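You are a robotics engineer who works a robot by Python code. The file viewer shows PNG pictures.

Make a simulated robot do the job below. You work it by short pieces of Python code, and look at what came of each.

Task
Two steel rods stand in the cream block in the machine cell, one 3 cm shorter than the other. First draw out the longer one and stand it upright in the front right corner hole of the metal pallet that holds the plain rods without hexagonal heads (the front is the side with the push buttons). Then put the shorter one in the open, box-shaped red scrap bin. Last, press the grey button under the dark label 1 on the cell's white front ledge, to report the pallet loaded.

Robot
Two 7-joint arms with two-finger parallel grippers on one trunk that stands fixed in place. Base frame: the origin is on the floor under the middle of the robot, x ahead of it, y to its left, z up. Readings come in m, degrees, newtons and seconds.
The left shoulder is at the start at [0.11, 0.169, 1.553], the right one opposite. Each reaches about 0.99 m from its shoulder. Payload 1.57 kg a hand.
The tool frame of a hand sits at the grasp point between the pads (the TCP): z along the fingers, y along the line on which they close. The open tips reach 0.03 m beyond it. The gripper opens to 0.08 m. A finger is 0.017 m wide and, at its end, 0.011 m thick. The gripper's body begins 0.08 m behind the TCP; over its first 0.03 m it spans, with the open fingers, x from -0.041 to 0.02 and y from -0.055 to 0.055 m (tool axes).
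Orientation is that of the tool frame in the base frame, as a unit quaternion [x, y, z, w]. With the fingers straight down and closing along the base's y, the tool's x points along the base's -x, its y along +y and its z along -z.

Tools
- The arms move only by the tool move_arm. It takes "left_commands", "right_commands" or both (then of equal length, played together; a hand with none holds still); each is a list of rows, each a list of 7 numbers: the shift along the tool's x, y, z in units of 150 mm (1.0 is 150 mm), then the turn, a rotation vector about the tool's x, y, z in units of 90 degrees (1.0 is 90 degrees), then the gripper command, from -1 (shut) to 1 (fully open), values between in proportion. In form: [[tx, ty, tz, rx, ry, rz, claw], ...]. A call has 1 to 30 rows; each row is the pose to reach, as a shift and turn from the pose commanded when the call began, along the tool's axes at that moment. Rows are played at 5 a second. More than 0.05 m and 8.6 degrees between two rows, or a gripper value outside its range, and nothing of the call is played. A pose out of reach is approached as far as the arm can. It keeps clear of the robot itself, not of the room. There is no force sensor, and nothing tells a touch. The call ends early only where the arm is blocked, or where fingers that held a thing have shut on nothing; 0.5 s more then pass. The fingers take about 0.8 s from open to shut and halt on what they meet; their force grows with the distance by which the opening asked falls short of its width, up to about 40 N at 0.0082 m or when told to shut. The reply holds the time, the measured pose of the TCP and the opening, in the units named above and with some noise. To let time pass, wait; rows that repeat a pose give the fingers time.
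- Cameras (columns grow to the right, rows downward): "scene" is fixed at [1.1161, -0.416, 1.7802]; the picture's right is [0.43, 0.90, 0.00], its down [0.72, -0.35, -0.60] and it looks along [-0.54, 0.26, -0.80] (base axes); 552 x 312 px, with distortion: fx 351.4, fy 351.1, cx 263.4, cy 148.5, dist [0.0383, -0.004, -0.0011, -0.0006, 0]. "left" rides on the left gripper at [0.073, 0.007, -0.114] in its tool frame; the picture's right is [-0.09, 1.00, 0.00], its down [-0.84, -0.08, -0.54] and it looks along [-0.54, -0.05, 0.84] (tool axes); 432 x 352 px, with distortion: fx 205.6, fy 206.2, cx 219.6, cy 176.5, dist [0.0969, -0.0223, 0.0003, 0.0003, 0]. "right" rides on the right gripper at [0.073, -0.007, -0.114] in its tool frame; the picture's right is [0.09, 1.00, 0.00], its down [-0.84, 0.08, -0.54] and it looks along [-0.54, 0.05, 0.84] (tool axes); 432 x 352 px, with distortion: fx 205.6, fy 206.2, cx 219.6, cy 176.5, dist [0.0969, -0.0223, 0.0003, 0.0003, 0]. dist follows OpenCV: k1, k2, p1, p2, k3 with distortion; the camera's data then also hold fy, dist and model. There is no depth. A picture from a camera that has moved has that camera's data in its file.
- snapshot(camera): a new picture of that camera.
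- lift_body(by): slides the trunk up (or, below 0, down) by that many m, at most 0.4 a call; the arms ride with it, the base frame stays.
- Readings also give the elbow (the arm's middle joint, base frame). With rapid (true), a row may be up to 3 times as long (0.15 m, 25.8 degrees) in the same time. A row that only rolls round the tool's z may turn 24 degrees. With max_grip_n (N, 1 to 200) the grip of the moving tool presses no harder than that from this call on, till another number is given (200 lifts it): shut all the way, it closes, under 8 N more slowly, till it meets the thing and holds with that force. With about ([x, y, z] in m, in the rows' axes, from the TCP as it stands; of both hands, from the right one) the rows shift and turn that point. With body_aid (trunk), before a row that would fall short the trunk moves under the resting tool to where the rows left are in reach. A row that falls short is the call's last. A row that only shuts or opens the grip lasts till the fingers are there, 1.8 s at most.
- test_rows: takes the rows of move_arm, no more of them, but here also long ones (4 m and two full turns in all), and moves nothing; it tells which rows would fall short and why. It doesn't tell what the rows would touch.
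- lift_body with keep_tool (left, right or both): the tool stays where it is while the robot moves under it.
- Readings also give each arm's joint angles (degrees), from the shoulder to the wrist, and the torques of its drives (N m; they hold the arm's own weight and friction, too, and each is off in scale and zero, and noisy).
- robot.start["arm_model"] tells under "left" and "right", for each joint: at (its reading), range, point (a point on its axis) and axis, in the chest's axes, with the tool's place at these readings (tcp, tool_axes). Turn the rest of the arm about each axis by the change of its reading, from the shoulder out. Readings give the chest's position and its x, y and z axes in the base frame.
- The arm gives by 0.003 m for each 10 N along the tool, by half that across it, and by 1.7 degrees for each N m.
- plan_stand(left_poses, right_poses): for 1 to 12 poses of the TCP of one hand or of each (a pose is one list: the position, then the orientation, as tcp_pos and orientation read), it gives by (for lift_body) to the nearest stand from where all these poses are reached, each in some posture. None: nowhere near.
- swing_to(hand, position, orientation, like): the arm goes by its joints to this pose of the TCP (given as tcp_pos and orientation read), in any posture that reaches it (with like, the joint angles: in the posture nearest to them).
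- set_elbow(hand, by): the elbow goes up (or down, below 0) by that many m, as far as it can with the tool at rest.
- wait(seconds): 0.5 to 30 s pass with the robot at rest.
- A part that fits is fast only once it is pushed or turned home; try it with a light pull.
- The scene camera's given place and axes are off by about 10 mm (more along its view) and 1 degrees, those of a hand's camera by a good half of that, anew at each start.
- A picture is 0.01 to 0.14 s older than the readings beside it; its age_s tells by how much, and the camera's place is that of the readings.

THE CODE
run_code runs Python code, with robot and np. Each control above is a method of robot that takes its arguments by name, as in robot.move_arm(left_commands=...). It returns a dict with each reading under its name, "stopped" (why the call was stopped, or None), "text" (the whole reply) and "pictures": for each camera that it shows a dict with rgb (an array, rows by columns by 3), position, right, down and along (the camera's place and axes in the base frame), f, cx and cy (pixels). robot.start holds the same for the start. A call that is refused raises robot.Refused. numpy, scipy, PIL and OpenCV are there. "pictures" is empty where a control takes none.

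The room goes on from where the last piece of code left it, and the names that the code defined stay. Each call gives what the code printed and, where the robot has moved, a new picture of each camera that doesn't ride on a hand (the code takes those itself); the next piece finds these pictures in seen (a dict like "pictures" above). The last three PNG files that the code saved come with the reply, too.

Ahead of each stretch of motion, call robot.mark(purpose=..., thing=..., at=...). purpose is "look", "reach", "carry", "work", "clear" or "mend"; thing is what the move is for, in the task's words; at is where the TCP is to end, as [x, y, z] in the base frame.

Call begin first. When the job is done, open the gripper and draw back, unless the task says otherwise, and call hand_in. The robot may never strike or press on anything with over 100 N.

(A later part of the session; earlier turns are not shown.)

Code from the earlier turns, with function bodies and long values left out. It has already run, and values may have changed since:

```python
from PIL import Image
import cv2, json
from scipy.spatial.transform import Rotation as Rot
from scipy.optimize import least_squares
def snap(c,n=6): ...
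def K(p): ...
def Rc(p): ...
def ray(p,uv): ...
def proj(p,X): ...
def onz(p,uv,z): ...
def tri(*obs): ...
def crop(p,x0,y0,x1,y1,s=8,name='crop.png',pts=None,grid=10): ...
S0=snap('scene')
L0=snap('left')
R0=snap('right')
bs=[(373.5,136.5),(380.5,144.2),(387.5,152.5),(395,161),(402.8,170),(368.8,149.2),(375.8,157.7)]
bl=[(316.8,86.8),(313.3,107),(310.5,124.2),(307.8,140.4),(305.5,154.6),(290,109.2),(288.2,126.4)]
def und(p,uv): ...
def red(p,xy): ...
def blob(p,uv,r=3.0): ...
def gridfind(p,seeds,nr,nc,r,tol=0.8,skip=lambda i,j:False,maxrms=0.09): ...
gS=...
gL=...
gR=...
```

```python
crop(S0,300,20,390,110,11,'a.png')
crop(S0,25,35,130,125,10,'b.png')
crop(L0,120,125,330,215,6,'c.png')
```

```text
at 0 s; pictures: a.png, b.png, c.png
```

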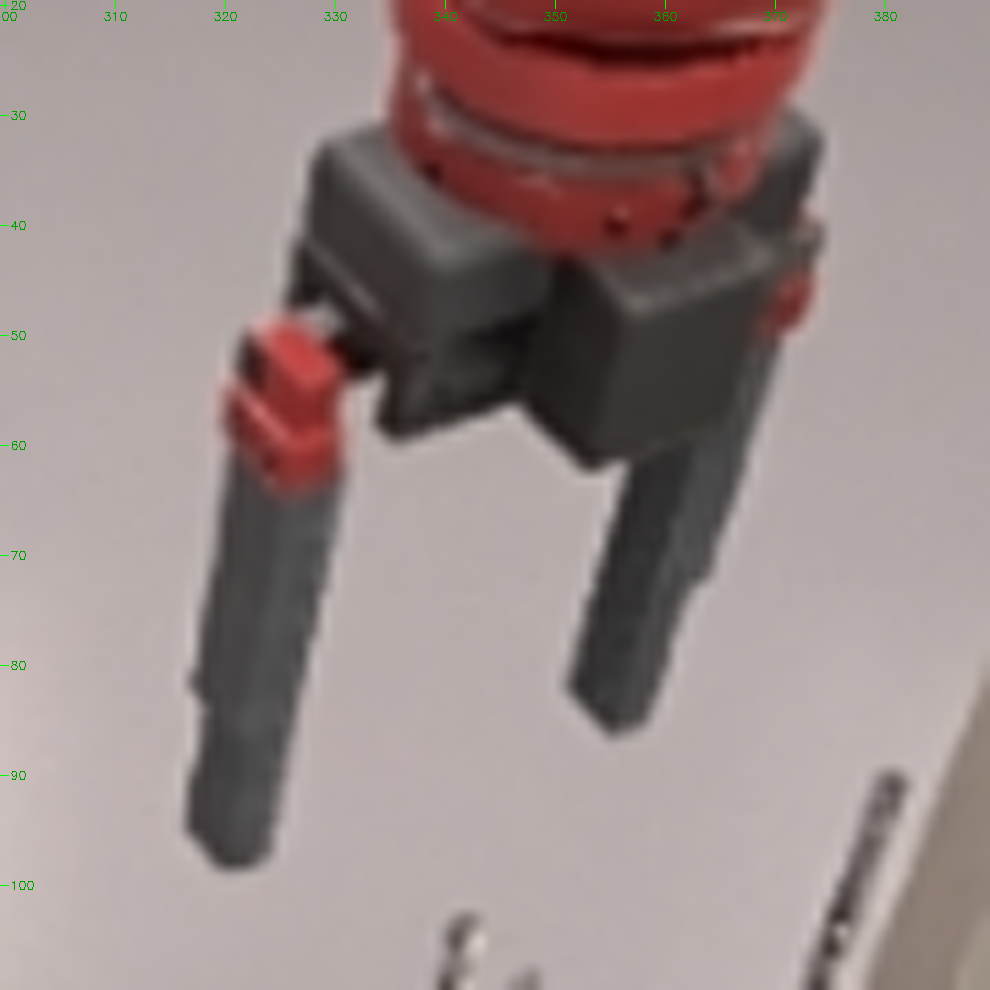

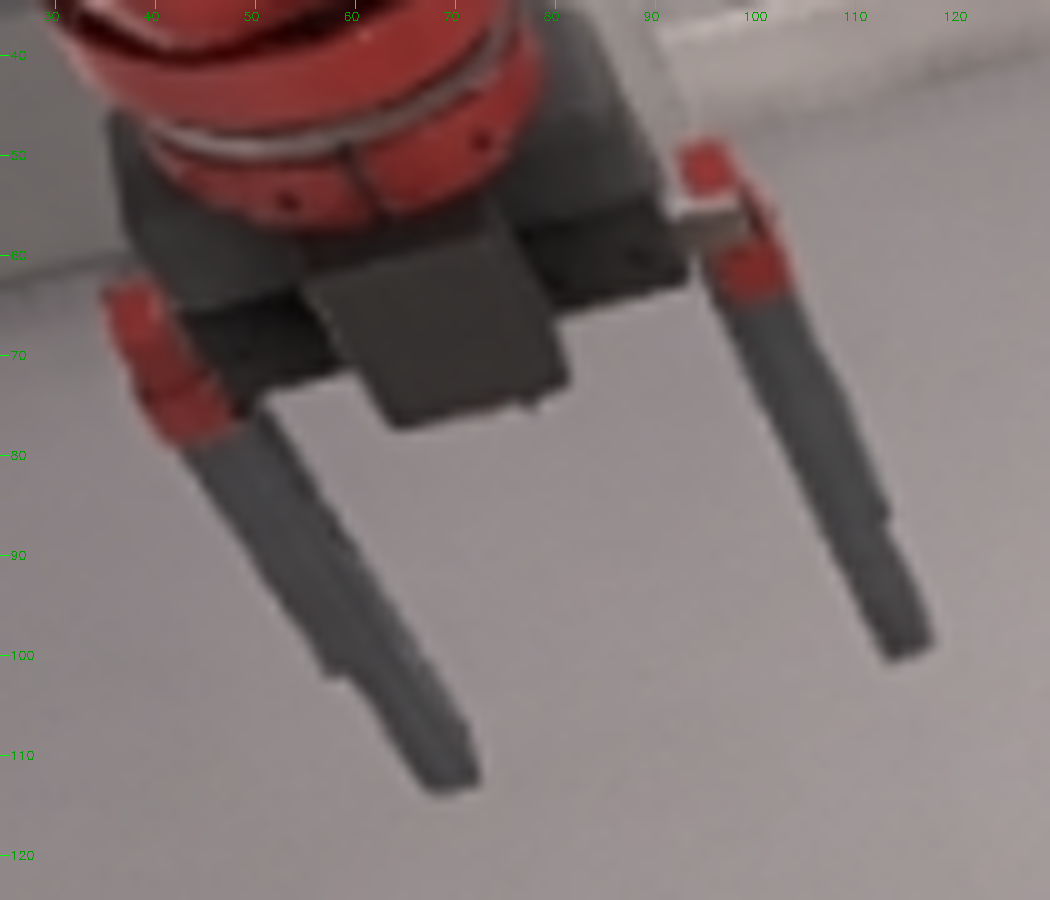

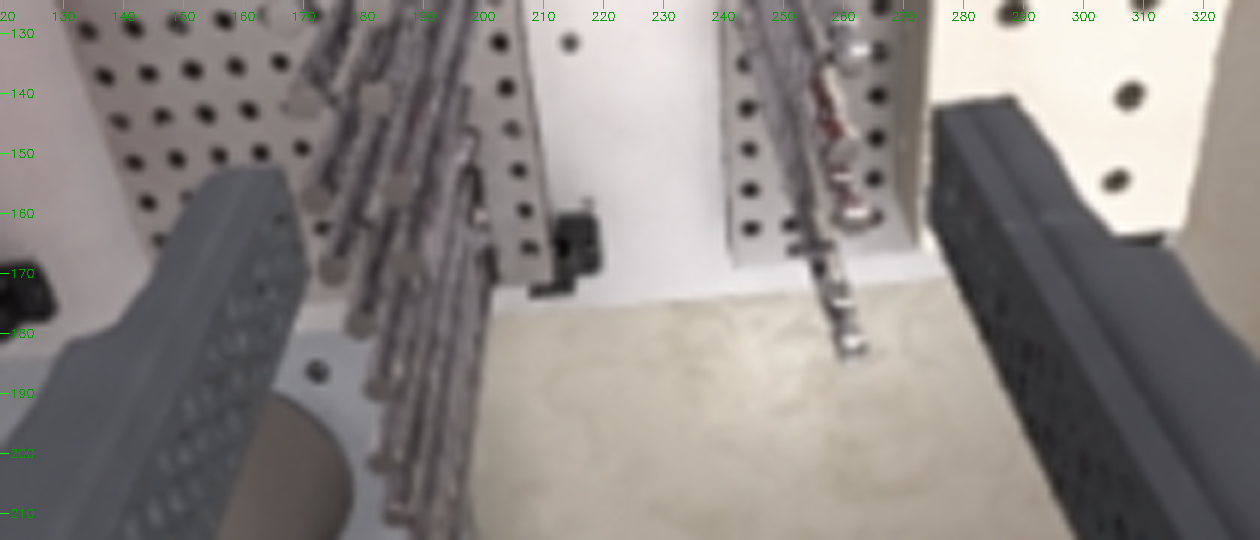

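```python
st=robot.start
def pose(r,h): return np.array(r[h+'_tcp_pos'],float),Rot.from_quat(r[h+'_orientation'])
def corr(p,d):
    q=dict(p); R=Rc(p); q['position']=np.array(p['position'])+R@d[:3]
    R2=R@Rot.from_rotvec(d[3:6]).as_matrix(); q['right'],q['down'],q['along']=R2.T; return q
def gpt(g,ij):
    ij=np.atleast_2d(np.array(ij,float)); c,s=np.cos(g[3]),np.sin(g[3]); a=ij[:,0]*g[4];b=ij[:,1]*g[5]
    return np.c_[g[0]+c*a-s*b,g[1]+s*a+c*b,np.full(len(a),g[2])]
bij=[(0,1),(1,1),(2,1),(3,1),(4,1),(1,0),(2,0)]
bS={k:blob(S0,u,3)[0] for k,u in zip(bij+[(4,0)],bs+[(390.7,175.4)]) if k!=(2,1)}
bL={k:blob(L0,u,5)[0] for k,u in zip(bij,bl) if k!=(1,1)}
pl,Rl=pose(st,'left');pr,Rr=pose(st,'right')
views=[dict(c='scene',p=S0,pal=gS,blk=bS,known=[(pl+Rl.apply([0,-.0455,.03]),(320.3,95.8)),(pl+Rl.apply([0,.0455,.03]),(354.8,83.5)),(pr+Rr.apply([0,-.0455,.03]),(68.7,110.8)),(pr+Rr.apply([0,.0455,.03]),(114.7,97.7))]),
 dict(c='left',p=L0,pal=gL,blk=bL,known=[(pl+Rl.apply([.0085,-.04,.03]),(166.8,152.3)),(pl+Rl.apply([.0085,.04,.03]),(275,142.3)),(pl+Rl.apply([-.0085,-.04,.03]),(171.3,169.5)),(pl+Rl.apply([-.0085,.04,.03]),(274.2,160.5))]),
 dict(c='right',p=R0,pal=gR,blk={},known=[(pr+Rr.apply([.0085,-.04,.03]),(163.3,139.3)),(pr+Rr.apply([.0085,.04,.03]),(278,150))])]
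ci={'scene':0,'left':1,'right':2}
def BA(views,ks=1.0):
    n=len(views)
    def unpack(x): return x[:18].reshape(3,6),x[18:24],x[24:30],x[30:].reshape(n,6)
    def f(x,show=False):
        cam,pal,blk,e=unpack(x); out=[]
        out+=list(cam[0]/[.008,.008,.015,.015,.015,.015])
        for k in (1,2): out+=list(cam[k]/[.004,.004,.007,.008,.008,.008])
        out+=list((e/[.0003,.0003,.0003,.001,.001,.001]).ravel())
        for v,ee in zip(views,e):
            q=corr(v['p'],cam[ci[v['c']]]+ee); v['q']=q; s=[]
            for key,g in (('pal',pal),('blk',blk)):
                if v[key]:
                    r=proj(q,gpt(g,list(v[key].keys())))-np.array(list(v[key].values())); out+=list(r.ravel()/0.15); s.append((key,len(r),round(float(r.std()),3)))
            if v.get('known'):
                r=proj(q,[a for a,b in v['known']])-np.array([b for a,b in v['known']]); out+=list(r.ravel()/ks); s.append(r.round(1).tolist())
            if show: print(v['c'],s)
        return np.array(out)
    x0=np.r_[np.zeros(18),.665,-.22,.964,0,.017,.017,.69,.104,1.009,0,.032,.04,np.zeros(6*n)]
    s=least_squares(f,x0,x_scale=1e-3,loss='soft_l1',f_scale=2); f(s.x,True)
    sd=np.sqrt(np.diag(np.linalg.inv(s.jac.T@s.jac)))
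    cam,pal,blk,e=unpack(s.x); print('cam',cam,'\npal',pal,sd[18:24],'\nblk',blk,sd[24:30]); return cam,pal,blk
cam,pal,blk=BA(views)
Sq,Lq,Rq=[v['q'] for v in views]
print('A top',tri((Sq,(380.5,90.5)),(Lq,(358,128.3))))
print('plain',tri((Sq,(307,116.5)),(Lq,(163.3,111))))
print('hex',tri((Sq,(342,103.5)),(Lq,(258.8,100.5))))
hB=gpt(blk,(3,0))[0]; print('holeB',hB)
for z in (1.15,1.16,1.17,1.18,1.2,1.23): print(onz(Sq,(402.5,127.5),z))
for c,p,(t,R) in (('left',L0,(pl,Rl)),('right',R0,(pr,Rr))): print(R.inv().apply(p['position']-t),R.inv().apply(Rc(p).T))
```

```text
scene [('pal', 96, 0.084), ('blk', 7, 0.057), [[0.4, -0.3], [0.4, -0.4], [0.7, -0.4], [-0.3, -0.4]]]
left [('pal', 50, 0.099), ('blk', 6, 0.089), [[0.6, -1.2], [-0.7, -0.9], [1.2, 0.7], [-1.1, 1.1]]]
right [('pal', 54, 0.062), [[-0.4, 0.2], [-0.1, -0.1]]]
cam [[ 0.0019 -0.0008 -0.0258  0.0039  0.0088 -0.0007]
 [-0.0004 -0.0036  0.0027 -0.0127 -0.0018  0.0059]
 [-0.0026 -0.0021  0.0141  0.0115  0.0049 -0.0039]] 
pal [ 0.6677 -0.2032  0.9688 -0.0008  0.0172  0.016 ] [0.0008 0.0006 0.0012 0.0022 0.     0.    ] 
blk [ 0.6964  0.1097  1.0149 -0.0009  0.0321  0.0401] [0.001  0.0009 0.0012 0.0029 0.0001 0.0002]
A top (array([0.6929, 0.1119, 1.208 ]), [0.0008, 0.0008])
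plain (array([ 0.6663, -0.073 ,  1.176 ]), [0.0008, 0.0008])
hex (array([0.6656, 0.0269, 1.1757]), [0.0006, 0.0006])
holeB [0.7925 0.1096 1.0149]
[0.7781 0.1315 1.15  ]
[0.7835 0.1231 1.16  ]
[0.7889 0.1146 1.17  ]
[0.7943 0.1061 1.18  ]
[0.8051 0.0892 1.2   ]
[0.8213 0.0637 1.23  ]
[ 0.0731  0.0059 -0.1155] [[-0.0907  0.9959 -0.0009]
 [-0.8378 -0.0768 -0.5405]
 [-0.5384 -0.0483  0.8413]]
[ 0.0723 -0.0052 -0.1162] [[ 0.0914  0.9958 -0.0012]
 [-0.8359  0.0761 -0.5436]
 [-0.5413  0.0507  0.8393]]
at 0 s; pictures: none, as the robot has not moved
```

```python
crop(S0,150,150,290,305,7,'a.png')
crop(R0,220,145,340,290,8,'b.png')
crop(L0,0,60,130,240,6,'c.png')
qd=[0,1,0,0]
for name,P in dict(A=[.694,.111,1.195],Aup=[.694,.111,1.27],front=[.6,0,1.27],H=[.668,-.203,1.163],Hup=[.668,-.203,1.25],B=[.792,.11,1.165],Bup=[.792,.11,1.24],Bhigh=[.792,.11,1.39],bin=[.75,-.35,1.3],bin2=[.72,-.33,1.18]).items():
    for h in ('left','right'):
        try:
            r=robot.plan_stand(**{h+'_poses':[P+qd]}); print(name,h,r['text'])
        except Exception as e: print(name,h,e)
```

```text
A left by: 0.0
A right by: None
Aup left by: 0.0
Aup right by: None
front left by: 0.0
front right by: None
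H left by: None
H right by: 0.0
Hup left by: None
Hup right by: 0.0
B left by: None
B right by: None
Bup left by: None
Bup right by: None
Bhigh left by: None
Bhigh right by: None
bin left by: None
bin right by: None
bin2 left by: None
bin2 right by: None
at 0 s; pictures: scene, a.png, b.png, c.png
```

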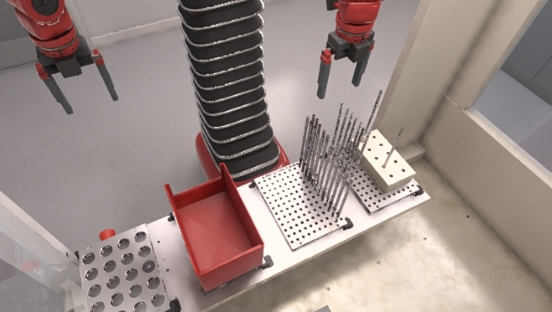

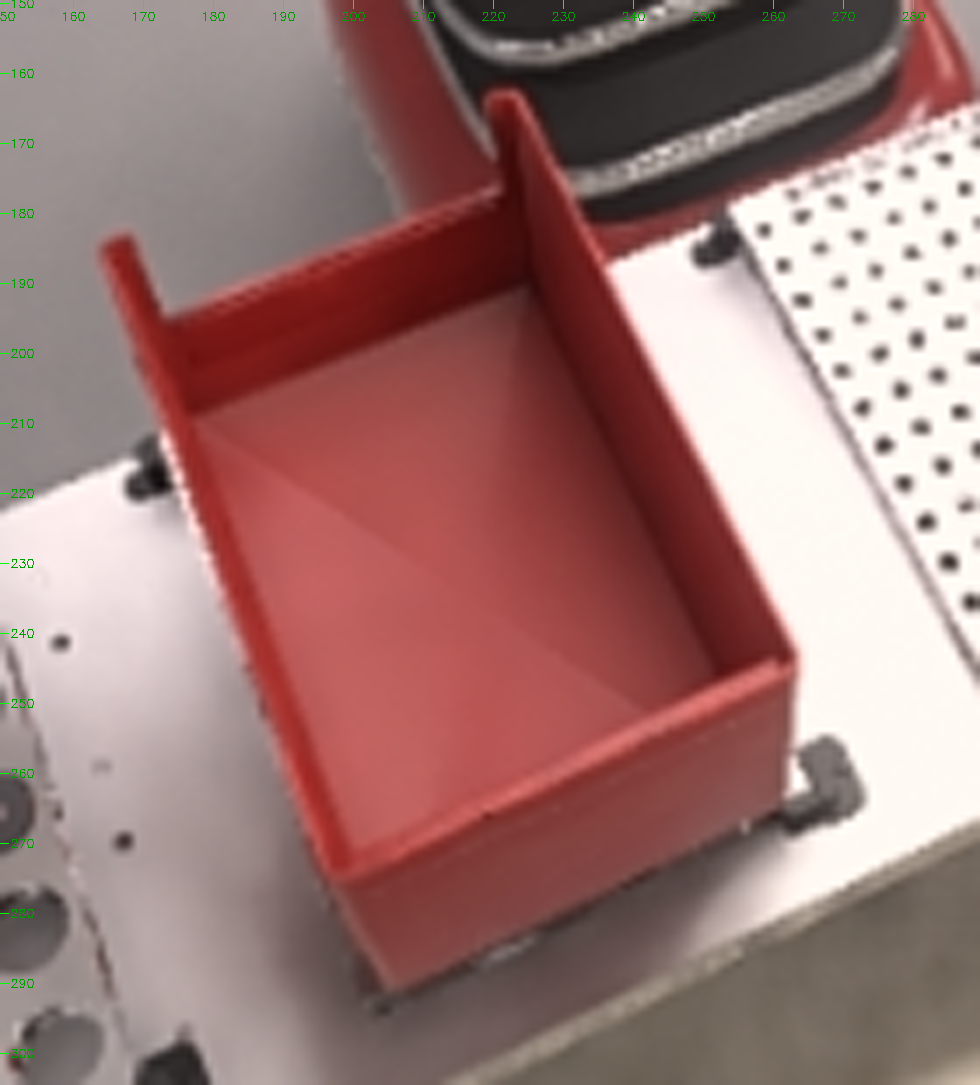

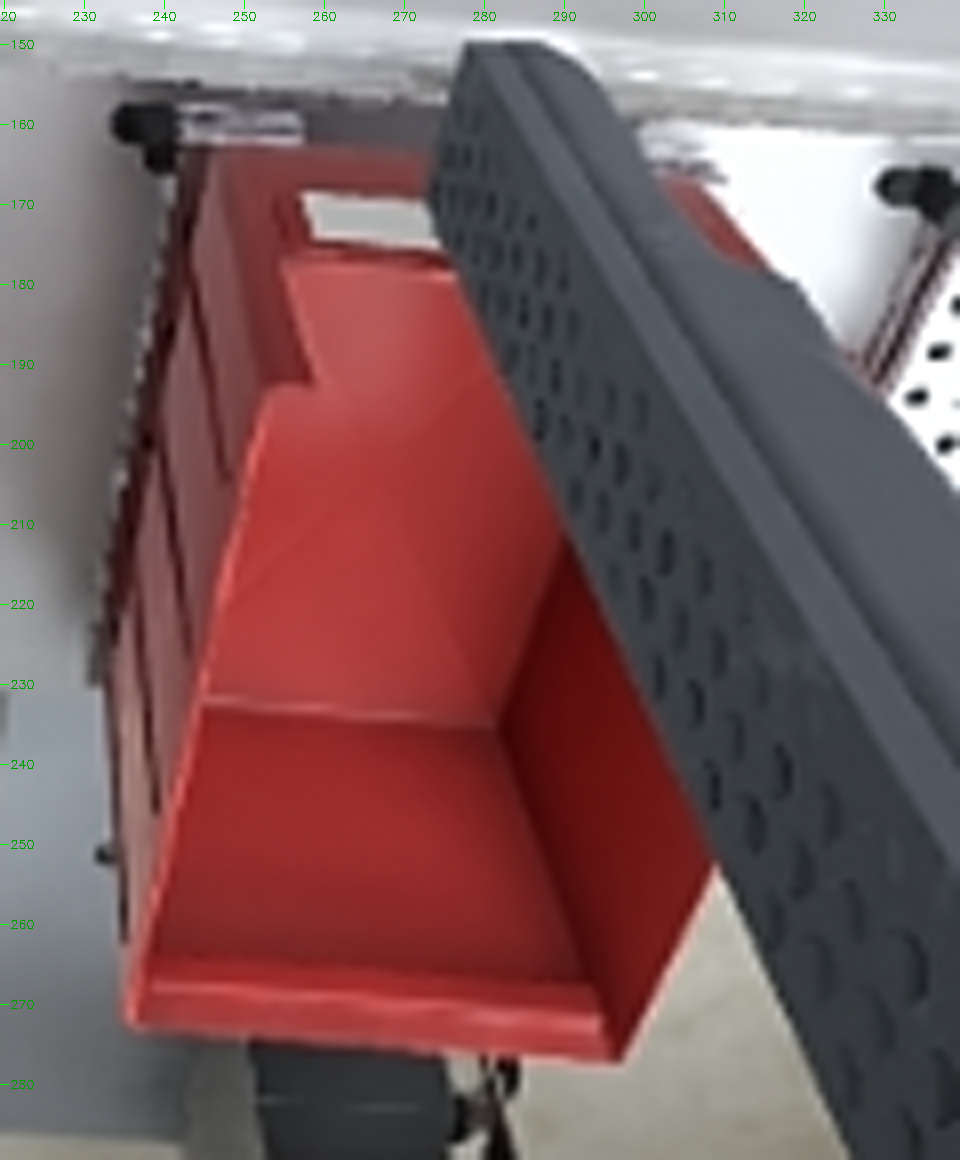

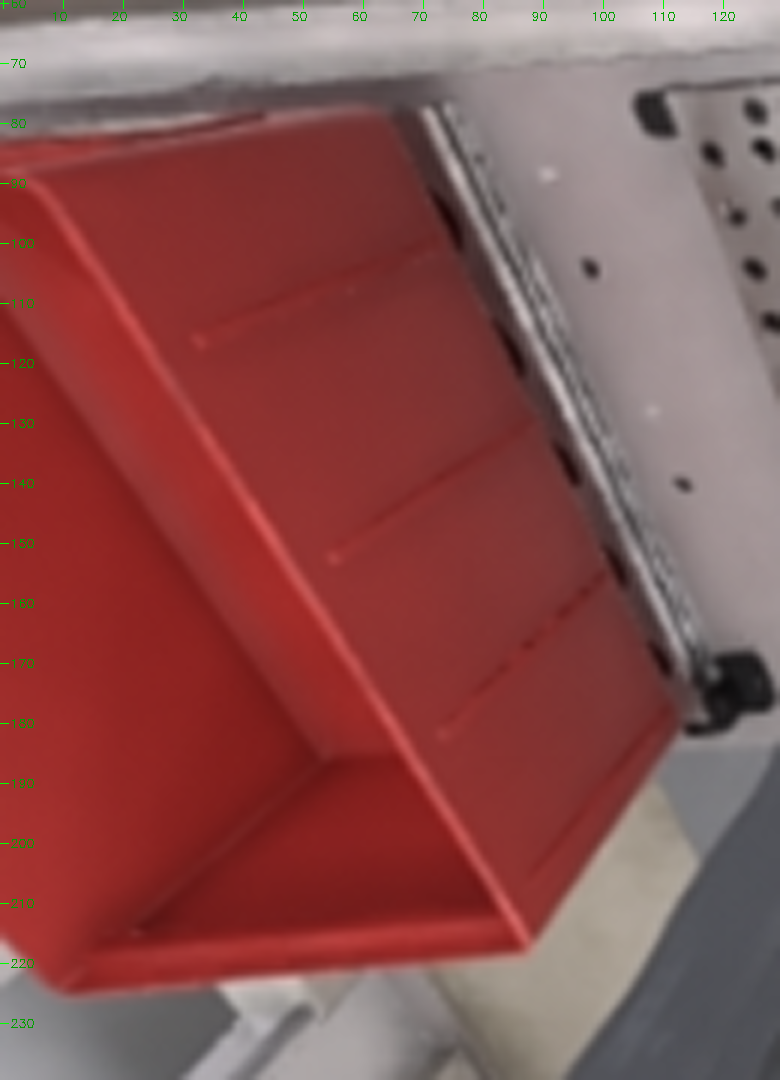

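```python
print('back right top',tri((Sq,(197.5,275)),(Rq,(235.3,272.7)),(Lq,(9,225))))
print('back left top',tri((Sq,(263,244.5)),(Rq,(297,277.2)),(Lq,(88,217.8))))
print('front right top',tri((Sq,(164,184.5)),(Rq,(252.5,193.5))))
print('front left top',tri((Sq,(223.3,162.5)),(Lq,(6,89))))
print('floor back left',tri((Rq,(281.5,235.3)),(Rq,(281.5,235.3)),) if 0 else onz(Rq,(281.5,235.3),.975), 'floor back right',onz(Lq,(54,186),.975))
print('floor front left',onz(Sq,(225,191),.975),onz(Sq,(177,209),.975))
print('front wall top right',tri((Sq,(173,195)),(Rq,(255.5,177.5))))
print('table corner BL',onz(Sq,(430,197.2),.95),'FL',onz(Lq,(341.5,41.5),.95))
print('table holes',tri((Sq,(158.2,241.3)),(Rq,(216.3,174))),tri((Sq,(167.3,269.7)),(Rq,(213.5,198.5))))
print('estop',tri((Sq,(107,231.5)),(Rq,(169.3,112.5))))
AM=st['arm_model']
CH=np.array(st['chest position']);CA=np.array(st['chest axes']).T
def fk(h,q,dz=0,allp=False):
    m=AM[h];R=np.eye(3);t=np.zeros(3);pts=[]
    for i in range(7):
        p=np.array(m['point'][i]);a=np.array(m['axis'][i])
        pts.append(R@p+t)
        Ri=cv2.Rodrigues(a*np.radians(q[i]-m['at'][i]))[0]
        t=t+R@(p-Ri@p);R=R@Ri
    P=CA@(R@np.array(m['tcp'])+t)+CH+[0,0,dz];Rt=CA@R@np.array(m['tool_axes']).T
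    if allp: return P,Rt,np.array(pts)@CA.T+CH+[0,0,dz]
    return P,Rt
for h in('left','right'): print(fk(h,st[h+'_joint angles'],allp=True))
print(fk('left',np.zeros(7),allp=True))
```

```text
back right top (array([ 0.8772, -0.4369,  1.0941]), [0.0008, 0.0008, 0.0005])
back left top (array([ 0.8778, -0.2917,  1.0931]), [0.0012, 0.0003, 0.0011])
front right top (array([ 0.6466, -0.4374,  1.094 ]), [0.0005, 0.0005])
front left top (array([ 0.6464, -0.2894,  1.0925]), [0.0006, 0.0006])
floor back left [ 0.8707 -0.2974  0.975 ] floor back right [ 0.8734 -0.4319  0.975 ]
floor front left [ 0.6557 -0.2983  0.975 ] [ 0.6516 -0.4304  0.975 ]
front wall top right (array([ 0.6469, -0.4255,  1.0387]), [0.0015, 0.0015])
table corner BL [0.9022 0.2048 0.95  ] FL [0.6424 0.2051 0.95  ]
table holes (array([ 0.702 , -0.4998,  0.9472]), [0.0004, 0.0004]) (array([ 0.7807, -0.5   ,  0.9465]), [0.0, 0.0])
estop (array([ 0.5802, -0.6243,  0.8817]), [0.0003, 0.0003])
(array([ 0.6799, -0.0124,  1.2888]), array([[-1.    , -0.0014,  0.0039],
       [-0.0014,  1.    ,  0.0014],
       [-0.0039,  0.0014, -1.    ]]), array([[ 0.1094,  0.17  ,  1.5522],
       [ 0.2003,  0.1703,  1.4071],
       [ 0.3052,  0.1591,  1.4519],
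       [ 0.5015,  0.0683,  1.5313],
       [ 0.551 ,  0.0455,  1.5498],
       [ 0.6791, -0.0127,  1.5038],
       [ 0.6794, -0.0126,  1.4438]]))
(array([ 0.4933, -0.5093,  1.2888]), array([[-1.    ,  0.0002,  0.0031],
       [ 0.0002,  1.    , -0.002 ],
       [-0.0031, -0.002 , -1.    ]]), array([[ 0.1094, -0.1688,  1.5522],
       [ 0.1959, -0.142 ,  1.4063],
       [ 0.2981, -0.1456,  1.4458],
       [ 0.412 , -0.335 ,  1.5052],
       [ 0.4332, -0.3809,  1.5328],
       [ 0.4927, -0.5088,  1.5038],
       [ 0.4928, -0.509 ,  1.4438]]))
(array([0.1078, 0.1585, 0.6717]), array([[-1.    ,  0.0001,  0.0006],
       [ 0.0001,  1.    ,  0.0002],
       [-0.0006,  0.0002, -1.    ]]), array([[0.1094, 0.17  , 1.5522],
       [0.2003, 0.17  , 1.4071],
       [0.2003, 0.1584, 1.2931],
       [0.1965, 0.1584, 1.0628],
       [0.1965, 0.1583, 1.0052],
       [0.1077, 0.1584, 0.8867],
       [0.1077, 0.1585, 0.8267]]))
at 0 s; pictures: none, as the robot has not moved
```

```python
def vline(*obs):
    A=np.zeros((2,2));b=np.zeros(2)
    for p,uv in obs:
        o,d=ray(p,uv);d=d[:2]/np.linalg.norm(d[:2]);M=np.eye(2)-np.outer(d,d);A+=M;b+=M@o[:2]
    return np.linalg.solve(A,b)
print('post front edge',vline((Sq,(400,60)),(Lq,(400,18))),'post rear edge',vline((Sq,(409,60)),(Lq,(400,49))))
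def ori(theta,yaw,roll=0):
    return Rot.from_euler('z',yaw,degrees=True)*Rot.from_euler('y',180-theta,degrees=True)*Rot.from_euler('z',roll,degrees=True)
print(ori(38,0).as_matrix())
def ik(h,P,R,q0,dz=0,w=0.0005):
    lo,hi=np.array(AM[h]['range']).T; sc=np.array([1,3,2,4,1,3,1.]); q0=np.clip(q0,lo+.1,hi-.1)
    Rm=R.as_matrix()
    def f(q):
        p,Rt=fk(h,q,dz); return np.r_[p-P,0.2*cv2.Rodrigues(Rt@Rm.T)[0].ravel(),w*np.radians((q-q0)*sc)]
    s=least_squares(f,q0,bounds=(lo,hi)); return s.x,np.linalg.norm(s.fun[:6])
from scipy.interpolate import CubicSpline,PchipInterpolator
cmd={'left':[pl.copy(),Rl,0.08],'right':[pr.copy(),Rr,0.08]}
def path(keys,step=0.03,astep=6.5,n=None):
    # keys: rows of x,y,z,theta,yaw,roll,opening -> smooth list of poses
    k=np.array(keys,float); Rs=[ori(*r[3:6]) for r in k]
    d=[max(np.linalg.norm(k[i+1,:3]-k[i,:3])/step,np.degrees((Rs[i].inv()*Rs[i+1]).magnitude())/astep,1e-3) for i in range(len(k)-1)]
    s=np.r_[0,np.cumsum(d)]; sp=PchipInterpolator(s,k)
    if n is None: n=int(np.ceil(s[-1]))+2
    v=np.ones(n); 
    if n>=5: v[0]=v[-1]=.35; v[1]=v[-2]=.75
    t=np.cumsum(v)/v.sum()*s[-1]
    return [(r[:3],ori(*r[3:6]),r[6]) for r in sp(t)]
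def rows(h,ps):
    p0,R0_,_=cmd[h]
    return [list(map(float,np.r_[R0_.inv().apply(p-p0)/.15,np.degrees((R0_.inv()*R).as_rotvec())/90,np.clip(g/.04-1,-1,1)])) for p,R,g in ps]
def test(**kw): print(robot.test_rows(**{h+'_commands':rows(h,ps) for h,ps in kw.items()})['text'])
def go(left=None,right=None,**kw):
    global last
    hs={h:ps for h,ps in (('left',left),('right',right)) if ps}
    last=robot.move_arm(**{h+'_commands':rows(h,ps) for h,ps in hs.items()},**kw)
    print('stopped:',last['stopped'],'clock',last['clock'])
    for h,ps in hs.items():
        cmd[h]=list(ps[-1]); p,R=pose(last,h)
        print(h,p,'err mm',(p-cmd[h][0])*1e3,'rot err',np.degrees((R*cmd[h][1].inv()).as_rotvec()),'grip',last[h+'_grip_width'],'\n q',last[h+'_joint angles'],'tau',last[h+'_joint torques'],'elbow',last[h+'_elbow'])
    print('chest',last['chest position'])
    return last
k0=[*pl,0,0,0,.08]
kpre=[.642,.113,1.10,38,-3,0,.035]
P1=path([k0,[.635,.06,1.25,14,-2,0,.06],[.62,.108,1.17,30,-3,0,.04],kpre])
q=np.array(st['left_joint angles'])
for p,R,g in P1:
    q,e=ik('left',p,R,q); print(p,q.round(0),round(e,4))
test(left=P1)
P2=[(np.array(k[:3]),ori(*k[3:6]),.03) for k in ([.695,.11,1.08,38,-3,0],[.695,.11,1.135,38,-3,0],[.62,.09,1.135,38,-5,0],[.605,-.05,1.12,38,-15,0],[.63,-.17,1.1,38,-22,0],[.668,-.203,1.08,38,-24,0],[.668,-.203,1.045,38,-24,0])]
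test(left=P1+P2)
for p,R,g in P2:
    q,e=ik('left',p,R,q); print(p,q.round(0),round(e,4),fk('left',q,allp=True)[2][3:6].round(3).tolist())
```

```text
post front edge [0.6197 0.2298] post rear edge [0.6515 0.2219]
[[-0.788   0.      0.6157]
 [ 0.      1.      0.    ]
 [-0.6157  0.     -0.788 ]]
[ 0.6772 -0.0049  1.284 ] [ 11.  37. -19.   2.  13. -37.  29.] 0.0
[0.6634 0.0135 1.2783] [ 26.  37. -28.   4.  16. -38.  35.] 0.0
[0.6479 0.036  1.2672] [ 39.  37. -35.   6.  17. -37.  38.] 0.0
[0.6368 0.0558 1.2535] [ 41.  37. -36.   5.  17. -37.  36.] 0.0205
[0.6298 0.074  1.2359] [ 43.  37. -36.   4.  16. -35.  32.] 0.0412
[0.6241 0.0918 1.2114] [ 43.  37. -36.   1.  16. -31.  28.] 0.06
[0.6205 0.1047 1.1842] [ 42.  37. -36.  -3.  15. -25.  25.] 0.0709
[0.6209 0.1095 1.1578] [ 17.  37. -28. -17.  -7.  -3.  44.] 0.0433
[0.6282 0.1119 1.1309] [ 30.  37. -30. -17.  41.  -0.  -9.] 0.0176
[0.6371 0.1129 1.11  ] [ 32.  36. -31. -17.  45.   1. -15.] 0.0
[0.642 0.113 1.1  ] [ 32.  35. -30. -17.  46.   2. -19.] 0.0
left hand would fall short: row 4, 5, 6, 7, 8, 9, 10, 11 (row 4: joint 3, 6 at its end (1 is at the shoulder); short by 0.029 m and 5.0 degrees; another posture of the arm reaches the last pose; with body_aid the robot looks for a place from which the rows are in reach)
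left hand would fall short: row 4, 5, 6, 7, 8, 9, 10, 11, 12, 13, 14, 15, 16, 17, 18 (row 4: joint 3, 6 at its end (1 is at the shoulder); short by 0.029 m and 5.0 degrees; another posture of the arm reaches the last pose; with body_aid the robot looks for a place from which the rows are in reach)
[0.695 0.11  1.08 ] [ 22.  32. -18. -15.  49.   2. -39.] 0.0 [[0.527, 0.184, 1.431], [0.559, 0.179, 1.384], [0.563, 0.117, 1.249]]
[0.695 0.11  1.135] [ 27.  36. -23. -16.  60.  -0. -42.] 0.0 [[0.507, 0.177, 1.484], [0.543, 0.175, 1.439], [0.563, 0.117, 1.304]]
[0.62  0.09  1.135] [ 30.  37. -33. -17.  45.   1.  -9.] 0.0225 [[0.467, 0.119, 1.477], [0.5, 0.116, 1.43], [0.496, 0.1, 1.283]]
[ 0.605 -0.05   1.12 ] [ 18.  37. -32. -17.  69.   1. -34.] 0.0 [[0.454, 0.049, 1.474], [0.485, 0.038, 1.427], [0.477, -0.016, 1.289]]
[ 0.63 -0.17  1.1 ] [  3.  31. -23. -14.  92.   4. -75.] 0.0 [[0.486, 0.015, 1.411], [0.512, -0.007, 1.365], [0.507, -0.12, 1.27]]
[ 0.668 -0.203  1.08 ] [-11.  29. -11. -12.  97.   2. -90.] 0.0 [[0.499, -0.008, 1.378], [0.529, -0.028, 1.333], [0.547, -0.149, 1.249]]
[ 0.668 -0.203  1.045] [-15.  27.  -8. -10.  94.   2. -90.] 0.0 [[0.497, -0.01, 1.345], [0.527, -0.03, 1.299], [0.547, -0.149, 1.214]]
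at 0 s; pictures: scene
```

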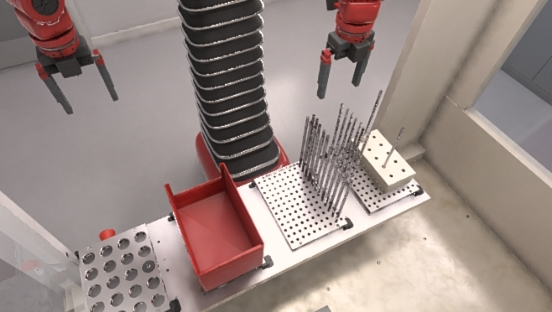

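```python
def margin(h,q):
    lo,hi=np.array(AM[h]['range']).T; return (np.minimum(q-lo,hi-q)*[1,3,2,4,1,3,1]).min()
def family(h,k,dz=0,q1s=range(-60,70,15),seed=None):
    P=np.array(k[:3]);R=ori(*k[3:6]);out=[]
    for q1 in q1s:
        q0=np.array([q1,15,0,20,0,-25,0.]) if seed is None else np.r_[q1,seed[1:]]
        lo,hi=np.array(AM[h]['range']).T;Rm=R.as_matrix()
        def f(x):
            p,Rt=fk(h,np.r_[q1,x],dz); return np.r_[p-P,0.2*cv2.Rodrigues(Rt@Rm.T)[0].ravel()]
        s=least_squares(f,q0[1:],bounds=(lo[1:],hi[1:]),max_nfev=60)
        if np.linalg.norm(s.fun)<1e-3:
            q=np.r_[q1,s.x];out.append(q);print('  ',q.round(0),'margin',round(margin(h,q)),'elbow',fk(h,q,dz,True)[2][3].round(2))
    return out
for k in ([.61,.10,1.25,32,-3,0],kpre,[.695,.11,1.08,38,-3,0],[.61,.05,1.135,38,-8,0],[.668,-.203,1.05,38,-24,0]):
    print(k); family('left',k)
```

```text
[0.61, 0.1, 1.25, 32, -3, 0]
[0.642, 0.113, 1.1, 38, -3, 0, 0.035]
   [-30.  10.  34.  28.  53. -33.  42.] margin 4 elbow [0.37 0.25 1.23]
   [ 15.  10. -32.  30. -54. -34. -39.] margin 8 elbow [0.35 0.01 1.22]
[0.695, 0.11, 1.08, 38, -3, 0]
   [-30.  12.  28.  25.  39. -32.  27.] margin 17 elbow [0.4  0.21 1.2 ]
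   [-15.  12.  13.  28.  20. -37.  17.] margin 6 elbow [0.41 0.18 1.15]
   [  0.  12.  -8.  29. -15. -38.  -9.] margin 3 elbow [0.4  0.1  1.14]
   [ 15.  12. -25.  26. -40. -33. -24.] margin 18 elbow [0.39 0.05 1.19]
   [  60.   14.  -34.   -4.   99.   11. -133.] margin 3 elbow [0.42 0.25 1.26]
[0.61, 0.05, 1.135, 38, -8, 0]
   [-30.  12.  32.  32.  58. -38.  50.] margin 3 elbow [0.39 0.23 1.23]
   [  0.  13. -31.  33. -64. -37. -42.] margin 6 elbow [ 0.34 -0.04  1.23]
[0.668, -0.203, 1.05, 38, -24, 0]
   [-60.  17.  20.  15.  17. -26.  14.] margin 32 elbow [ 0.38 -0.04  1.22]
   [-45.  17.   8.  19.   3. -30.  13.] margin 28 elbow [ 0.39 -0.04  1.19]
   [-30.  16.  -6.  20. -15. -30.   7.] margin 27 elbow [ 0.38 -0.05  1.18]
   [-15.  16. -18.  17. -31. -27.   5.] margin 35 elbow [ 0.37 -0.06  1.21]
   [  0.  18. -28.   9. -43. -23.  20.] margin 16 elbow [ 0.39 -0.03  1.26]
at 0 s; pictures: none, as the robot has not moved
```

```python
def fkb(h,Q,dz=0):
    m=AM[h];n=len(Q);R=np.tile(np.eye(3),(n,1,1));t=np.zeros((n,3));pts=[];axs=[]
    for i in range(7):
        p=np.array(m['point'][i]);a=np.array(m['axis'][i])
        pts.append(R@p+t);axs.append(R@(a/np.linalg.norm(a)))
        Ri=Rot.from_rotvec(np.outer(np.radians(Q[:,i]-m['at'][i]),a)).as_matrix()
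        t=t+np.einsum('nij,nj->ni',R,p-Ri@p);R=R@Ri
    P=(R@np.array(m['tcp'])+t)@CA.T+CH+[0,0,dz];Rt=CA@R@np.array(m['tool_axes']).T
    return P,Rt,np.stack(pts,1)@CA.T+CH+[0,0,dz],np.stack(axs,1)@CA.T
SC=np.array([1,3,2,4,1,3,1.])
def ikb(h,P,R,Q,dz=0,it=80):
    lo,hi=np.array(AM[h]['range']).T;Rm=R.as_matrix();Q=Q.copy()
    for _ in range(it):
        p,Rt,pts,axs=fkb(h,Q,dz)
        e=np.c_[P-p,0.25*Rot.from_matrix(Rm@Rt.transpose(0,2,1)).as_rotvec()]
        J=np.concatenate([np.cross(axs,p[:,None]-pts),0.25*axs],2).transpose(0,2,1)
        d=(J.transpose(0,2,1)@np.linalg.solve(J@J.transpose(0,2,1)+1e-4*np.eye(6),e[...,None]))[...,0]
        d/=np.maximum(1,np.abs(d).max(1,keepdims=True)/0.3)
        Q=np.clip(Q+np.degrees(d)/SC,lo,hi)
    return Q,np.linalg.norm(e,axis=1)
rng=np.random.default_rng(0)
def survey(h,k,dz=0,n=250):
    lo,hi=np.array(AM[h]['range']).T
    Q,e=ikb(h,np.array(k[:3]),ori(*k[3:6]),rng.uniform(lo,hi,(n,7))*.8,dz,50);Q=Q[e<1e-3]
    fam={}
    for q in Q: fam.setdefault(('up' if q[3]<3 else 'dn','w-' if q[5]<0 else 'w+', 0 if abs(q[4])<90 else int(np.sign(q[4]))),[]).append(q)
    print(k,dz)
    for f,qs in sorted(fam.items()):
        b=max(qs,key=lambda q:margin(h,q));print('    ',f,len(qs),b.round(0),round(margin(h,b)))
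for th in (38,55):
    for k in ([.695,.11,1.08,th,-3,0],[.61,.05,1.125,th,-8,0],[.668,-.203,1.05,th,-24,0]): survey('left',k)
```

```text
[0.695, 0.11, 1.08, 38, -3, 0] 0
     ('dn', 'w+', -1) 1 [ -60.    9.   31.    4. -120.   12.  172.] 0
     ('dn', 'w+', 1) 1 [  58.    6.  -34.    3.  102.   12. -164.] 4
     ('dn', 'w-', 0) 54 [-28.  12.  26.  25.  37. -33.  27.] 19
     ('up', 'w+', -1) 9 [ -64.   21.   32.   -7. -109.    7.  126.] 8
     ('up', 'w+', 0) 41 [-49.  29.  26. -13. -85.   2.  82.] 17
     ('up', 'w+', 1) 11 [ 50.  25. -32. -11.  97.   5. -97.] 8
[0.61, 0.05, 1.125, 38, -8, 0] 0
     ('dn', 'w+', -1) 17 [ -45.    7.   28.   18. -144.   22. -154.] 17
     ('dn', 'w+', 1) 9 [ 18.   6. -28.  20. 138.  22. 163.] 9
     ('dn', 'w-', 0) 52 [  1.  12. -32.  32. -62. -36. -42.] 9
     ('up', 'w+', 0) 5 [ 118.  -16.  -23.   -7.   18.   16. -161.] 11
     ('up', 'w-', 1) 2 [-137.  -15.   36.  -15.  140.  -28.  -16.] 0
[0.668, -0.203, 1.05, 38, -24, 0] 0
     ('dn', 'w+', 1) 11 [ -10.   16.  -14.    4.  145.   12. -155.] 17
     ('dn', 'w-', 0) 70 [-15.  16. -19.  17. -31. -27.   6.] 35
     ('up', 'w+', -1) 11 [ -68.   21.   19.   -5. -144.    4.  163.] 9
     ('up', 'w+', 0) 4 [-18.  27.  -5. -11.  90.   1. -86.] 24
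     ('up', 'w+', 1) 25 [  -3.   24.  -16.   -8.  109.    5. -107.] 36
     ('up', 'w-', -1) 7 [ -60.   26.   12.  -11. -119.   -1.  132.] 25
     ('up', 'w-', 0) 60 [-60.  27.  19.  -2.  10. -12.  -6.] 31
     ('up', 'w-', 1) 5 [-47.  27.  16. -11.  92.  -3. -97.] 22
[0.695, 0.11, 1.08, 55, -3, 0] 0
     ('dn', 'w+', -1) 10 [ -45.    5.   26.   12. -146.    8. -159.] 13
     ('dn', 'w+', 0) 3 [ 75.  -8. -33.   6.  83.   1. 170.] 2
     ('dn', 'w+', 1) 9 [ 40.   2. -29.  12. 134.   6. 161.] 11
     ('dn', 'w-', 0) 69 [ 10.   8. -19.  29. -22. -28. -25.] 31
     ('up', 'w+', -1) 1 [-78.   1.  32.   3. -91.   4. 172.] 0
     ('up', 'w+', 0) 65 [-44.  29.  26. -12. -34.   7.  29.] 19
     ('up', 'w-', -1) 14 [  98.  -17.  -35.   -3. -162.  -12.   22.] 2
[0.61, 0.05, 1.125, 55, -8, 0] 0
     ('dn', 'w+', -1) 4 [ -50.    1.   32.   19. -152.   13. -133.] 8
     ('dn', 'w+', 1) 11 [ 12.   3. -24.  22. 152.  15. 156.] 12
     ('dn', 'w-', 0) 55 [-33.   6.  31.  35.  32. -33.  55.] 10
     ('up', 'w+', 0) 12 [ 120.  -12.  -22.  -10.    7.   12. -145.] 21
[0.668, -0.203, 1.05, 55, -24, 0] 0
     ('dn', 'w+', -1) 6 [ -66.   13.   18.    4. -159.    3. -169.] 3
     ('dn', 'w+', 1) 16 [   3.   13.  -19.    4.  109.    6. -134.] 33
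     ('dn', 'w-', 0) 64 [-27.  13. -10.  21. -22. -23.   4.] 47
     ('up', 'w+', -1) 13 [ -75.   15.   20.   -1. -126.    0.  159.] 13
     ('up', 'w+', 0) 47 [ -4.  24. -16.  -7.  61.   6. -62.] 39
     ('up', 'w+', 1) 16 [   6.   14.  -21.    3.   99.    6. -124.] 31
     ('up', 'w-', -1) 17 [ -75.   18.   19.   -3. -104.   -1.  132.] 34
     ('up', 'w-', 0) 19 [-68.  23.  17.  -4. -54.  -2.  70.] 39
     ('up', 'w-', 1) 9 [ -75.   21.   28.  -11.  151.  -10. -137.] 13
at 0 s; pictures: none, as the robot has not moved
```

```python
def best(h,k,dz=0,n=60):
    lo=np.array([-60,0,-34,10,-70,-38,-60]);hi=np.array([60,25,34,36,70,-15,60])
    Q,e=ikb(h,np.array(k[:3]),ori(*k[3:6]),rng.uniform(lo,hi,(n,7)),dz,30);Q=Q[(e<1e-3)&(Q[:,3]>5)]
    s=''
    for sg in (1,-1):
        qs=[q for q in Q if q[2]*sg>0]
        if qs: b=max(qs,key=lambda q:margin(h,q)); s+=f' | {b.round(0)} m{margin(h,b):.0f} j3 {min(abs(q[2]) for q in qs):.0f}..'
        else: s+=' | none'
    print(k,s)
for th in (42,50):
    best('left',[.695,.11,1.065,th,0,0]);best('left',[.695,.11,1.12,th,0,0])
    for yw in (-15,0,20):
        best('left',[.64,.10,1.115,th,yw,0]);best('left',[.615,.04,1.095,th,yw,0])
    best('left',[.668,-.203,1.03,th,-20,0])
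```

```text
[0.695, 0.11, 1.065, 42, 0, 0]  | [-29.  10.  25.  25.  30. -31.  31.] m22 j3 1.. | [ 12.  10. -23.  27. -37. -31. -21.] m24 j3 1..
[0.695, 0.11, 1.12, 42, 0, 0]  | [-28.  12.  27.  27.  37. -34.  33.] m14 j3 13.. | [ 13.  12. -27.  28. -47. -33. -25.] m17 j3 10..
[0.64, 0.1, 1.115, 42, -15, 0]  | [-17.  11.  27.  31.  54. -34.  30.] m14 j3 16.. | [ 15.  10. -30.  32. -43. -37. -50.] m6 j3 25..
[0.615, 0.04, 1.095, 42, -15, 0]  | [-31.   9.  30.  31.  49. -33.  41.] m12 j3 16.. | [  7.   8. -32.  32. -48. -34. -48.] m9 j3 18..
[0.64, 0.1, 1.115, 42, 0, 0]  | [-27.  10.  30.  31.  44. -36.  47.] m9 j3 23.. | [  8.  11. -30.  31. -55. -34. -35.] m13 j3 17..
[0.615, 0.04, 1.095, 42, 0, 0]  | [-39.   8.  31.  31.  38. -36.  56.] m8 j3 24.. | [ -5.  10. -26.  32. -55. -33. -26.] m18 j3 11..
[0.64, 0.1, 1.115, 42, 20, 0]  | [-43.   9.  34.  28.  35. -38.  65.] m4 j3 32.. | [ -1.  12. -27.  29. -69. -32.  -7.] m17 j3 9..
[0.615, 0.04, 1.095, 42, 20, 0]  | [-55.   8.  35.  27.  31. -38.  74.] m3 j3 32.. | [-12.  11. -25.  28. -71. -32.   4.] m22 j3 6..
[0.668, -0.203, 1.03, 42, -20, 0]  | [-57.  16.  15.  16.   7. -25.  21.] m41 j3 1.. | [-20.  15. -15.  17. -32. -25.  11.] m41 j3 0..
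[0.695, 0.11, 1.065, 50, 0, 0]  | [-27.   9.  22.  27.  20. -29.  33.] m29 j3 1.. | [ 11.   9. -21.  28. -30. -29. -22.] m31 j3 1..
[0.695, 0.11, 1.12, 50, 0, 0]  | [-26.  11.  25.  29.  29. -33.  36.] m19 j3 0.. | [  9.  11. -23.  30. -38. -32. -26.] m21 j3 1..
[0.64, 0.1, 1.115, 50, -15, 0]  | [-17.   9.  27.  32.  47. -31.  33.] m18 j3 1.. | [ 16.   8. -29.  33. -32. -35. -52.] m11 j3 14..
[0.615, 0.04, 1.095, 50, -15, 0]  | [-29.   7.  27.  33.  37. -32.  42.] m16 j3 1.. | [  5.   6. -28.  33. -34. -33. -48.] m15 j3 2..
[0.64, 0.1, 1.115, 50, 0, 0]  | [-28.   8.  29.  32.  33. -34.  49.] m14 j3 12.. | [  6.   9. -28.  33. -46. -32. -37.] m15 j3 4..
[0.615, 0.04, 1.095, 50, 0, 0]  | [-40.   6.  28.  32.  24. -35.  57.] m12 j3 2.. | [ -5.   8. -27.  33. -49. -30. -28.] m18 j3 1..
[0.64, 0.1, 1.115, 50, 20, 0]  | [-45.   7.  33.  29.  23. -37.  68.] m6 j3 1.. | [ -7.  11. -23.  30. -63. -30.  -6.] m26 j3 1..
[0.615, 0.04, 1.095, 50, 20, 0]  | [-36.  10.   1.  31. -41. -38.  24.] m4 j3 1.. | [-18.  10. -20.  29. -67. -30.   7.] m27 j3 0..
[0.668, -0.203, 1.03, 50, -20, 0]  | [-55.  14.  13.  18.  -0. -23.  25.] m46 j3 0.. | [-26.  14. -11.  19. -29. -23.  11.] m48 j3 0..
at 0 s; pictures: none, as the robot has not moved
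```

```python
def bestq(h,k,dz=0,n=40,sg=0):
    lo=np.array([-60,0,-34,10,-70,-38,-60]);hi=np.array([60,30,34,36,70,-15,60])
    Q,e=ikb(h,np.array(k[:3]),ori(*k[3:6]),rng.uniform(lo,hi,(n,7)),dz,25);Q=Q[(e<1e-3)&(Q[:,3]>7)&(Q[:,2]*sg>=0)]
    if len(Q)==0: return None,-1
    b=max(Q,key=lambda q:margin(h,q)); return b,margin(h,b)
for z in (1.28,1.23,1.18):
    for th in (20,35,50,60):
        print(z,th,[(x,round(bestq('left',[x,.10,z,th,0,0],sg=-1)[1])) for x in (.68,.71,.74,.77)])
tail=[(np.array(k[:3]),ori(*k[3:6]),.04) for k in ([.71,.11,1.22,50,0,0],[.68,.11,1.12,50,0,0],[.695,.11,1.065,50,0,0],[.695,.11,1.12,50,0,0],[.64,.10,1.115,50,0,0],[.61,.04,1.095,50,0,0],[.61,-.11,1.09,50,0,0],[.668,-.203,1.06,50,0,0],[.668,-.203,1.03,50,0,0])]
for via in ([[.74,.06,1.28,20,0,0],[.75,.1,1.26,40,0,0]],[[.76,.04,1.29,18,0,0],[.77,.1,1.27,40,0,0]],[[.74,.01,1.28,10,0,0],[.77,.05,1.28,20,0,0],[.77,.1,1.27,40,0,0]],[[.79,.05,1.29,20,0,0],[.77,.1,1.27,40,0,0]]):
    print(via);test(left=[(np.array(k[:3]),ori(*k[3:6]),.04) for k in via]+tail)
```

```text
1.28 20 [(0.68, -1), (0.71, -1), (0.74, 0), (0.77, 0)]
1.28 35 [(0.68, -1), (0.71, -1), (0.74, -1), (0.77, 3)]
1.28 50 [(0.68, 4), (0.71, 5), (0.74, 7), (0.77, 11)]
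1.28 60 [(0.68, 8), (0.71, 11), (0.74, 13), (0.77, 17)]
1.23 20 [(0.68, -1), (0.71, -1), (0.74, -1), (0.77, 0)]
1.23 35 [(0.68, -1), (0.71, 0), (0.74, 4), (0.77, 6)]
1.23 50 [(0.68, 9), (0.71, 9), (0.74, 12), (0.77, 16)]
1.23 60 [(0.68, 13), (0.71, 17), (0.74, 19), (0.77, 20)]
1.18 20 [(0.68, -1), (0.71, -1), (0.74, 0), (0.77, 12)]
1.18 35 [(0.68, 3), (0.71, 7), (0.74, 10), (0.77, 14)]
1.18 50 [(0.68, 12), (0.71, 17), (0.74, 19), (0.77, 22)]
1.18 60 [(0.68, 16), (0.71, 23), (0.74, 27), (0.77, 27)]
[[0.74, 0.06, 1.28, 20, 0, 0], [0.75, 0.1, 1.26, 40, 0, 0]]
every row is in reach
[[0.76, 0.04, 1.29, 18, 0, 0], [0.77, 0.1, 1.27, 40, 0, 0]]
every row is in reach
[[0.74, 0.01, 1.28, 10, 0, 0], [0.77, 0.05, 1.28, 20, 0, 0], [0.77, 0.1, 1.27, 40, 0, 0]]
every row is in reach
[[0.79, 0.05, 1.29, 20, 0, 0], [0.77, 0.1, 1.27, 40, 0, 0]]
every row is in reach
at 0 s; pictures: scene
```

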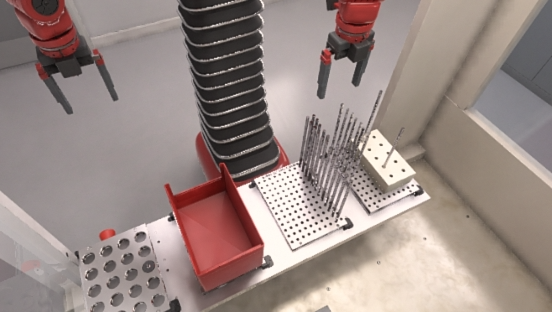

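```python
def box(x0,x1,y0,y1,z0,z1,s=.008):
    g=[np.linspace(a,b,max(2,int((b-a)/s)+1)) for a,b in ((x0,x1),(y0,y1),(z0,z1))]
    return np.array(np.meshgrid(*g)).reshape(3,-1).T
def handpts(g):
    return dict(fing=np.r_[box(-.0085,.0085,g/2,g/2+.011,0,.03),box(-.0085,.0085,-g/2-.011,-g/2,0,.03),box(-.0085,.0085,g/2,g/2+.017,-.08,0),box(-.0085,.0085,-g/2-.017,-g/2,-.08,0)],
      body=np.r_[box(-.041,.02,-.057,.057,-.11,-.08),box(-.045,.045,-.05,.05,-.22,-.11,.015)],cam=box(.05,.095,-.03,.03,-.14,-.10,.012))
rods={f'plain{i}{j}':(*gpt(pal,(i,j))[0][:2],1.177) for i in range(12) for j in (8,9)}
rods.update({f'hex{i}':(.6675+.0172*i,.029,1.177) for i in range(7)})
rods['A']=(.6945,.111,1.208);rods['B']=(.792,.11,1.178);rods['post']=(.62,.225,2);rods['post2']=(.652,.22,2)
def clear(ps,extra=None,skip=()):
    names=[k for k in rods if k not in skip];RR=np.array([rods[k] for k in names])
    for p,R,g in ps:
        s=''
        hp=handpts(g)
        if extra is not None: hp['rod']=extra
        for k,P in hp.items():
            W=R.apply(P)+p
            d=np.sqrt(((W[:,None,:2]-RR[None,:,:2])**2).sum(2)+np.maximum(0,W[:,None,2]-RR[None,:,2])**2).min(0)-.003
            s+=f' {k} {d.min()*1e3:.0f} {names[d.argmin()]};'
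        print(p.round(3),s)
kpre=[.652,.111,1.092,50,0,0,.04]
for xa,xb in ((.70,.70),(.715,.715),(.73,.73),(.74,.745)):
    P1=path([k0,[xa,.05,1.28,22,0,0,.075],[xb,.102,1.255,42,0,0,.065],[.685,.111,1.18,50,0,0,.055],kpre])
    print(xa,len(P1));test(left=P1+tail[2:])
```

```text
0.7 15
left hand would fall short: row 5, 6 (row 5: joint 3, 6 at its end (1 is at the shoulder); short by 0.009 m and 3.0 degrees; another posture of the arm reaches the last pose; with body_aid the robot looks for a place from which the rows are in reach)
0.715 15
every row is in reach
0.73 15
every row is in reach
0.74 15
every row is in reach
at 0 s; pictures: scene
```

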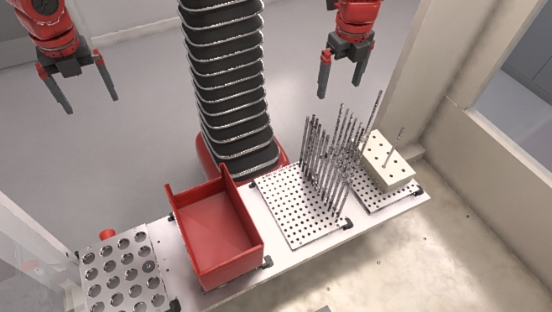

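```python
P1=path([k0,[.722,.055,1.282,23,0,0,.078],[.715,.106,1.255,43,0,0,.072],[.675,.111,1.19,50,0,0,.062],kpre],step=.025,astep=5.5)
test(left=P1+tail[2:]);clear(P1)
```

```text
every row is in reach
[ 0.689 -0.008  1.286]  fing 75 plain19; body 167 A; cam 195 post2;
[0.699 0.005 1.285]  fing 69 A; body 156 post2; cam 183 post2;
[0.711 0.021 1.285]  fing 58 A; body 140 post2; cam 166 post2;
[0.718 0.037 1.284]  fing 53 A; body 124 post2; cam 150 post2;
[0.722 0.053 1.282]  fing 51 A; body 108 post2; cam 135 post2;
[0.722 0.069 1.279]  fing 50 A; body 91 post2; cam 120 post2;
[0.72  0.086 1.273]  fing 49 A; body 74 post2; cam 105 post2;
[0.718 0.1   1.264]  fing 49 A; body 60 post2; cam 92 post;
[0.714 0.106 1.254]  fing 46 A; body 54 post2; cam 86 post;
[0.704 0.109 1.236]  fing 34 A; body 51 post2; cam 86 post;
[0.688 0.11  1.213]  fing 29 A; body 50 post2; cam 91 post;
[0.675 0.111 1.19 ]  fing 28 A; body 50 post2; cam 97 post;
[0.667 0.111 1.167]  fing 26 A; body 53 post2; cam 101 post;
[0.66  0.111 1.144]  fing 24 A; body 54 post; cam 105 post;
[0.655 0.111 1.12 ]  fing 23 A; body 54 post; cam 109 post;
[0.653 0.111 1.101]  fing 22 A; body 53 hex0; cam 110 post;
[0.652 0.111 1.092]  fing 21 A; body 53 hex0; cam 111 post;
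at 0 s; pictures: scene
```

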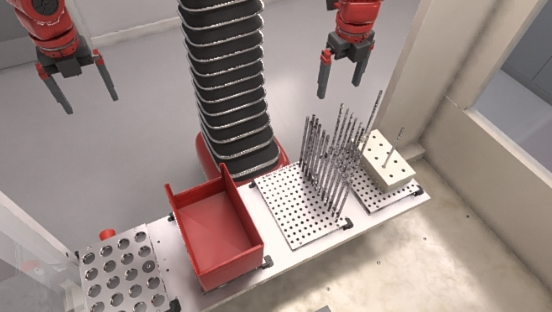

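```python
kpre=[.666,.111,1.09,50,0,0,.04]
P1=path([k0,[.722,.055,1.282,23,0,0,.078],[.715,.106,1.255,43,0,0,.072],[.678,.111,1.19,50,0,0,.062],kpre],step=.025,astep=5.5)
t=robot.test_rows(left_commands=rows('left',P1+tail[2:]))['text'];print(t)
if t.startswith('every'):
    robot.mark(purpose='reach',thing='the longer steel rod',at=[.695,.110,1.065])
    go(left=P1)
    L1=snap('left');S1=snap('scene');r1=last
    crop(L1,0,0,432,352,3,'a.png',proj(corr(L1,cam[1]),np.r_[gpt(blk,[(i,j) for i in range(5) for j in range(2)]),gpt(pal,[(i,9) for i in range(12)])]),grid=20)
```

```text
every row is in reach
stopped: None clock 5.0
left [0.6639 0.112  1.0907] err mm [-2.1  1.   0.7] rot err [0.     0.0977 0.    ] grip 0.0391 
 q [3.6, 3.8, -28.8, 29.3, -42.3, -23.2, -27.7] tau [0.38, 9.1, -4.0, 1.91, 0.74, 0.92, -0.21] elbow [0.2982, 0.033, 1.2008]
chest [0.0044, -0.002, 1.4673]
at 5 s; pictures: scene, a.png
```

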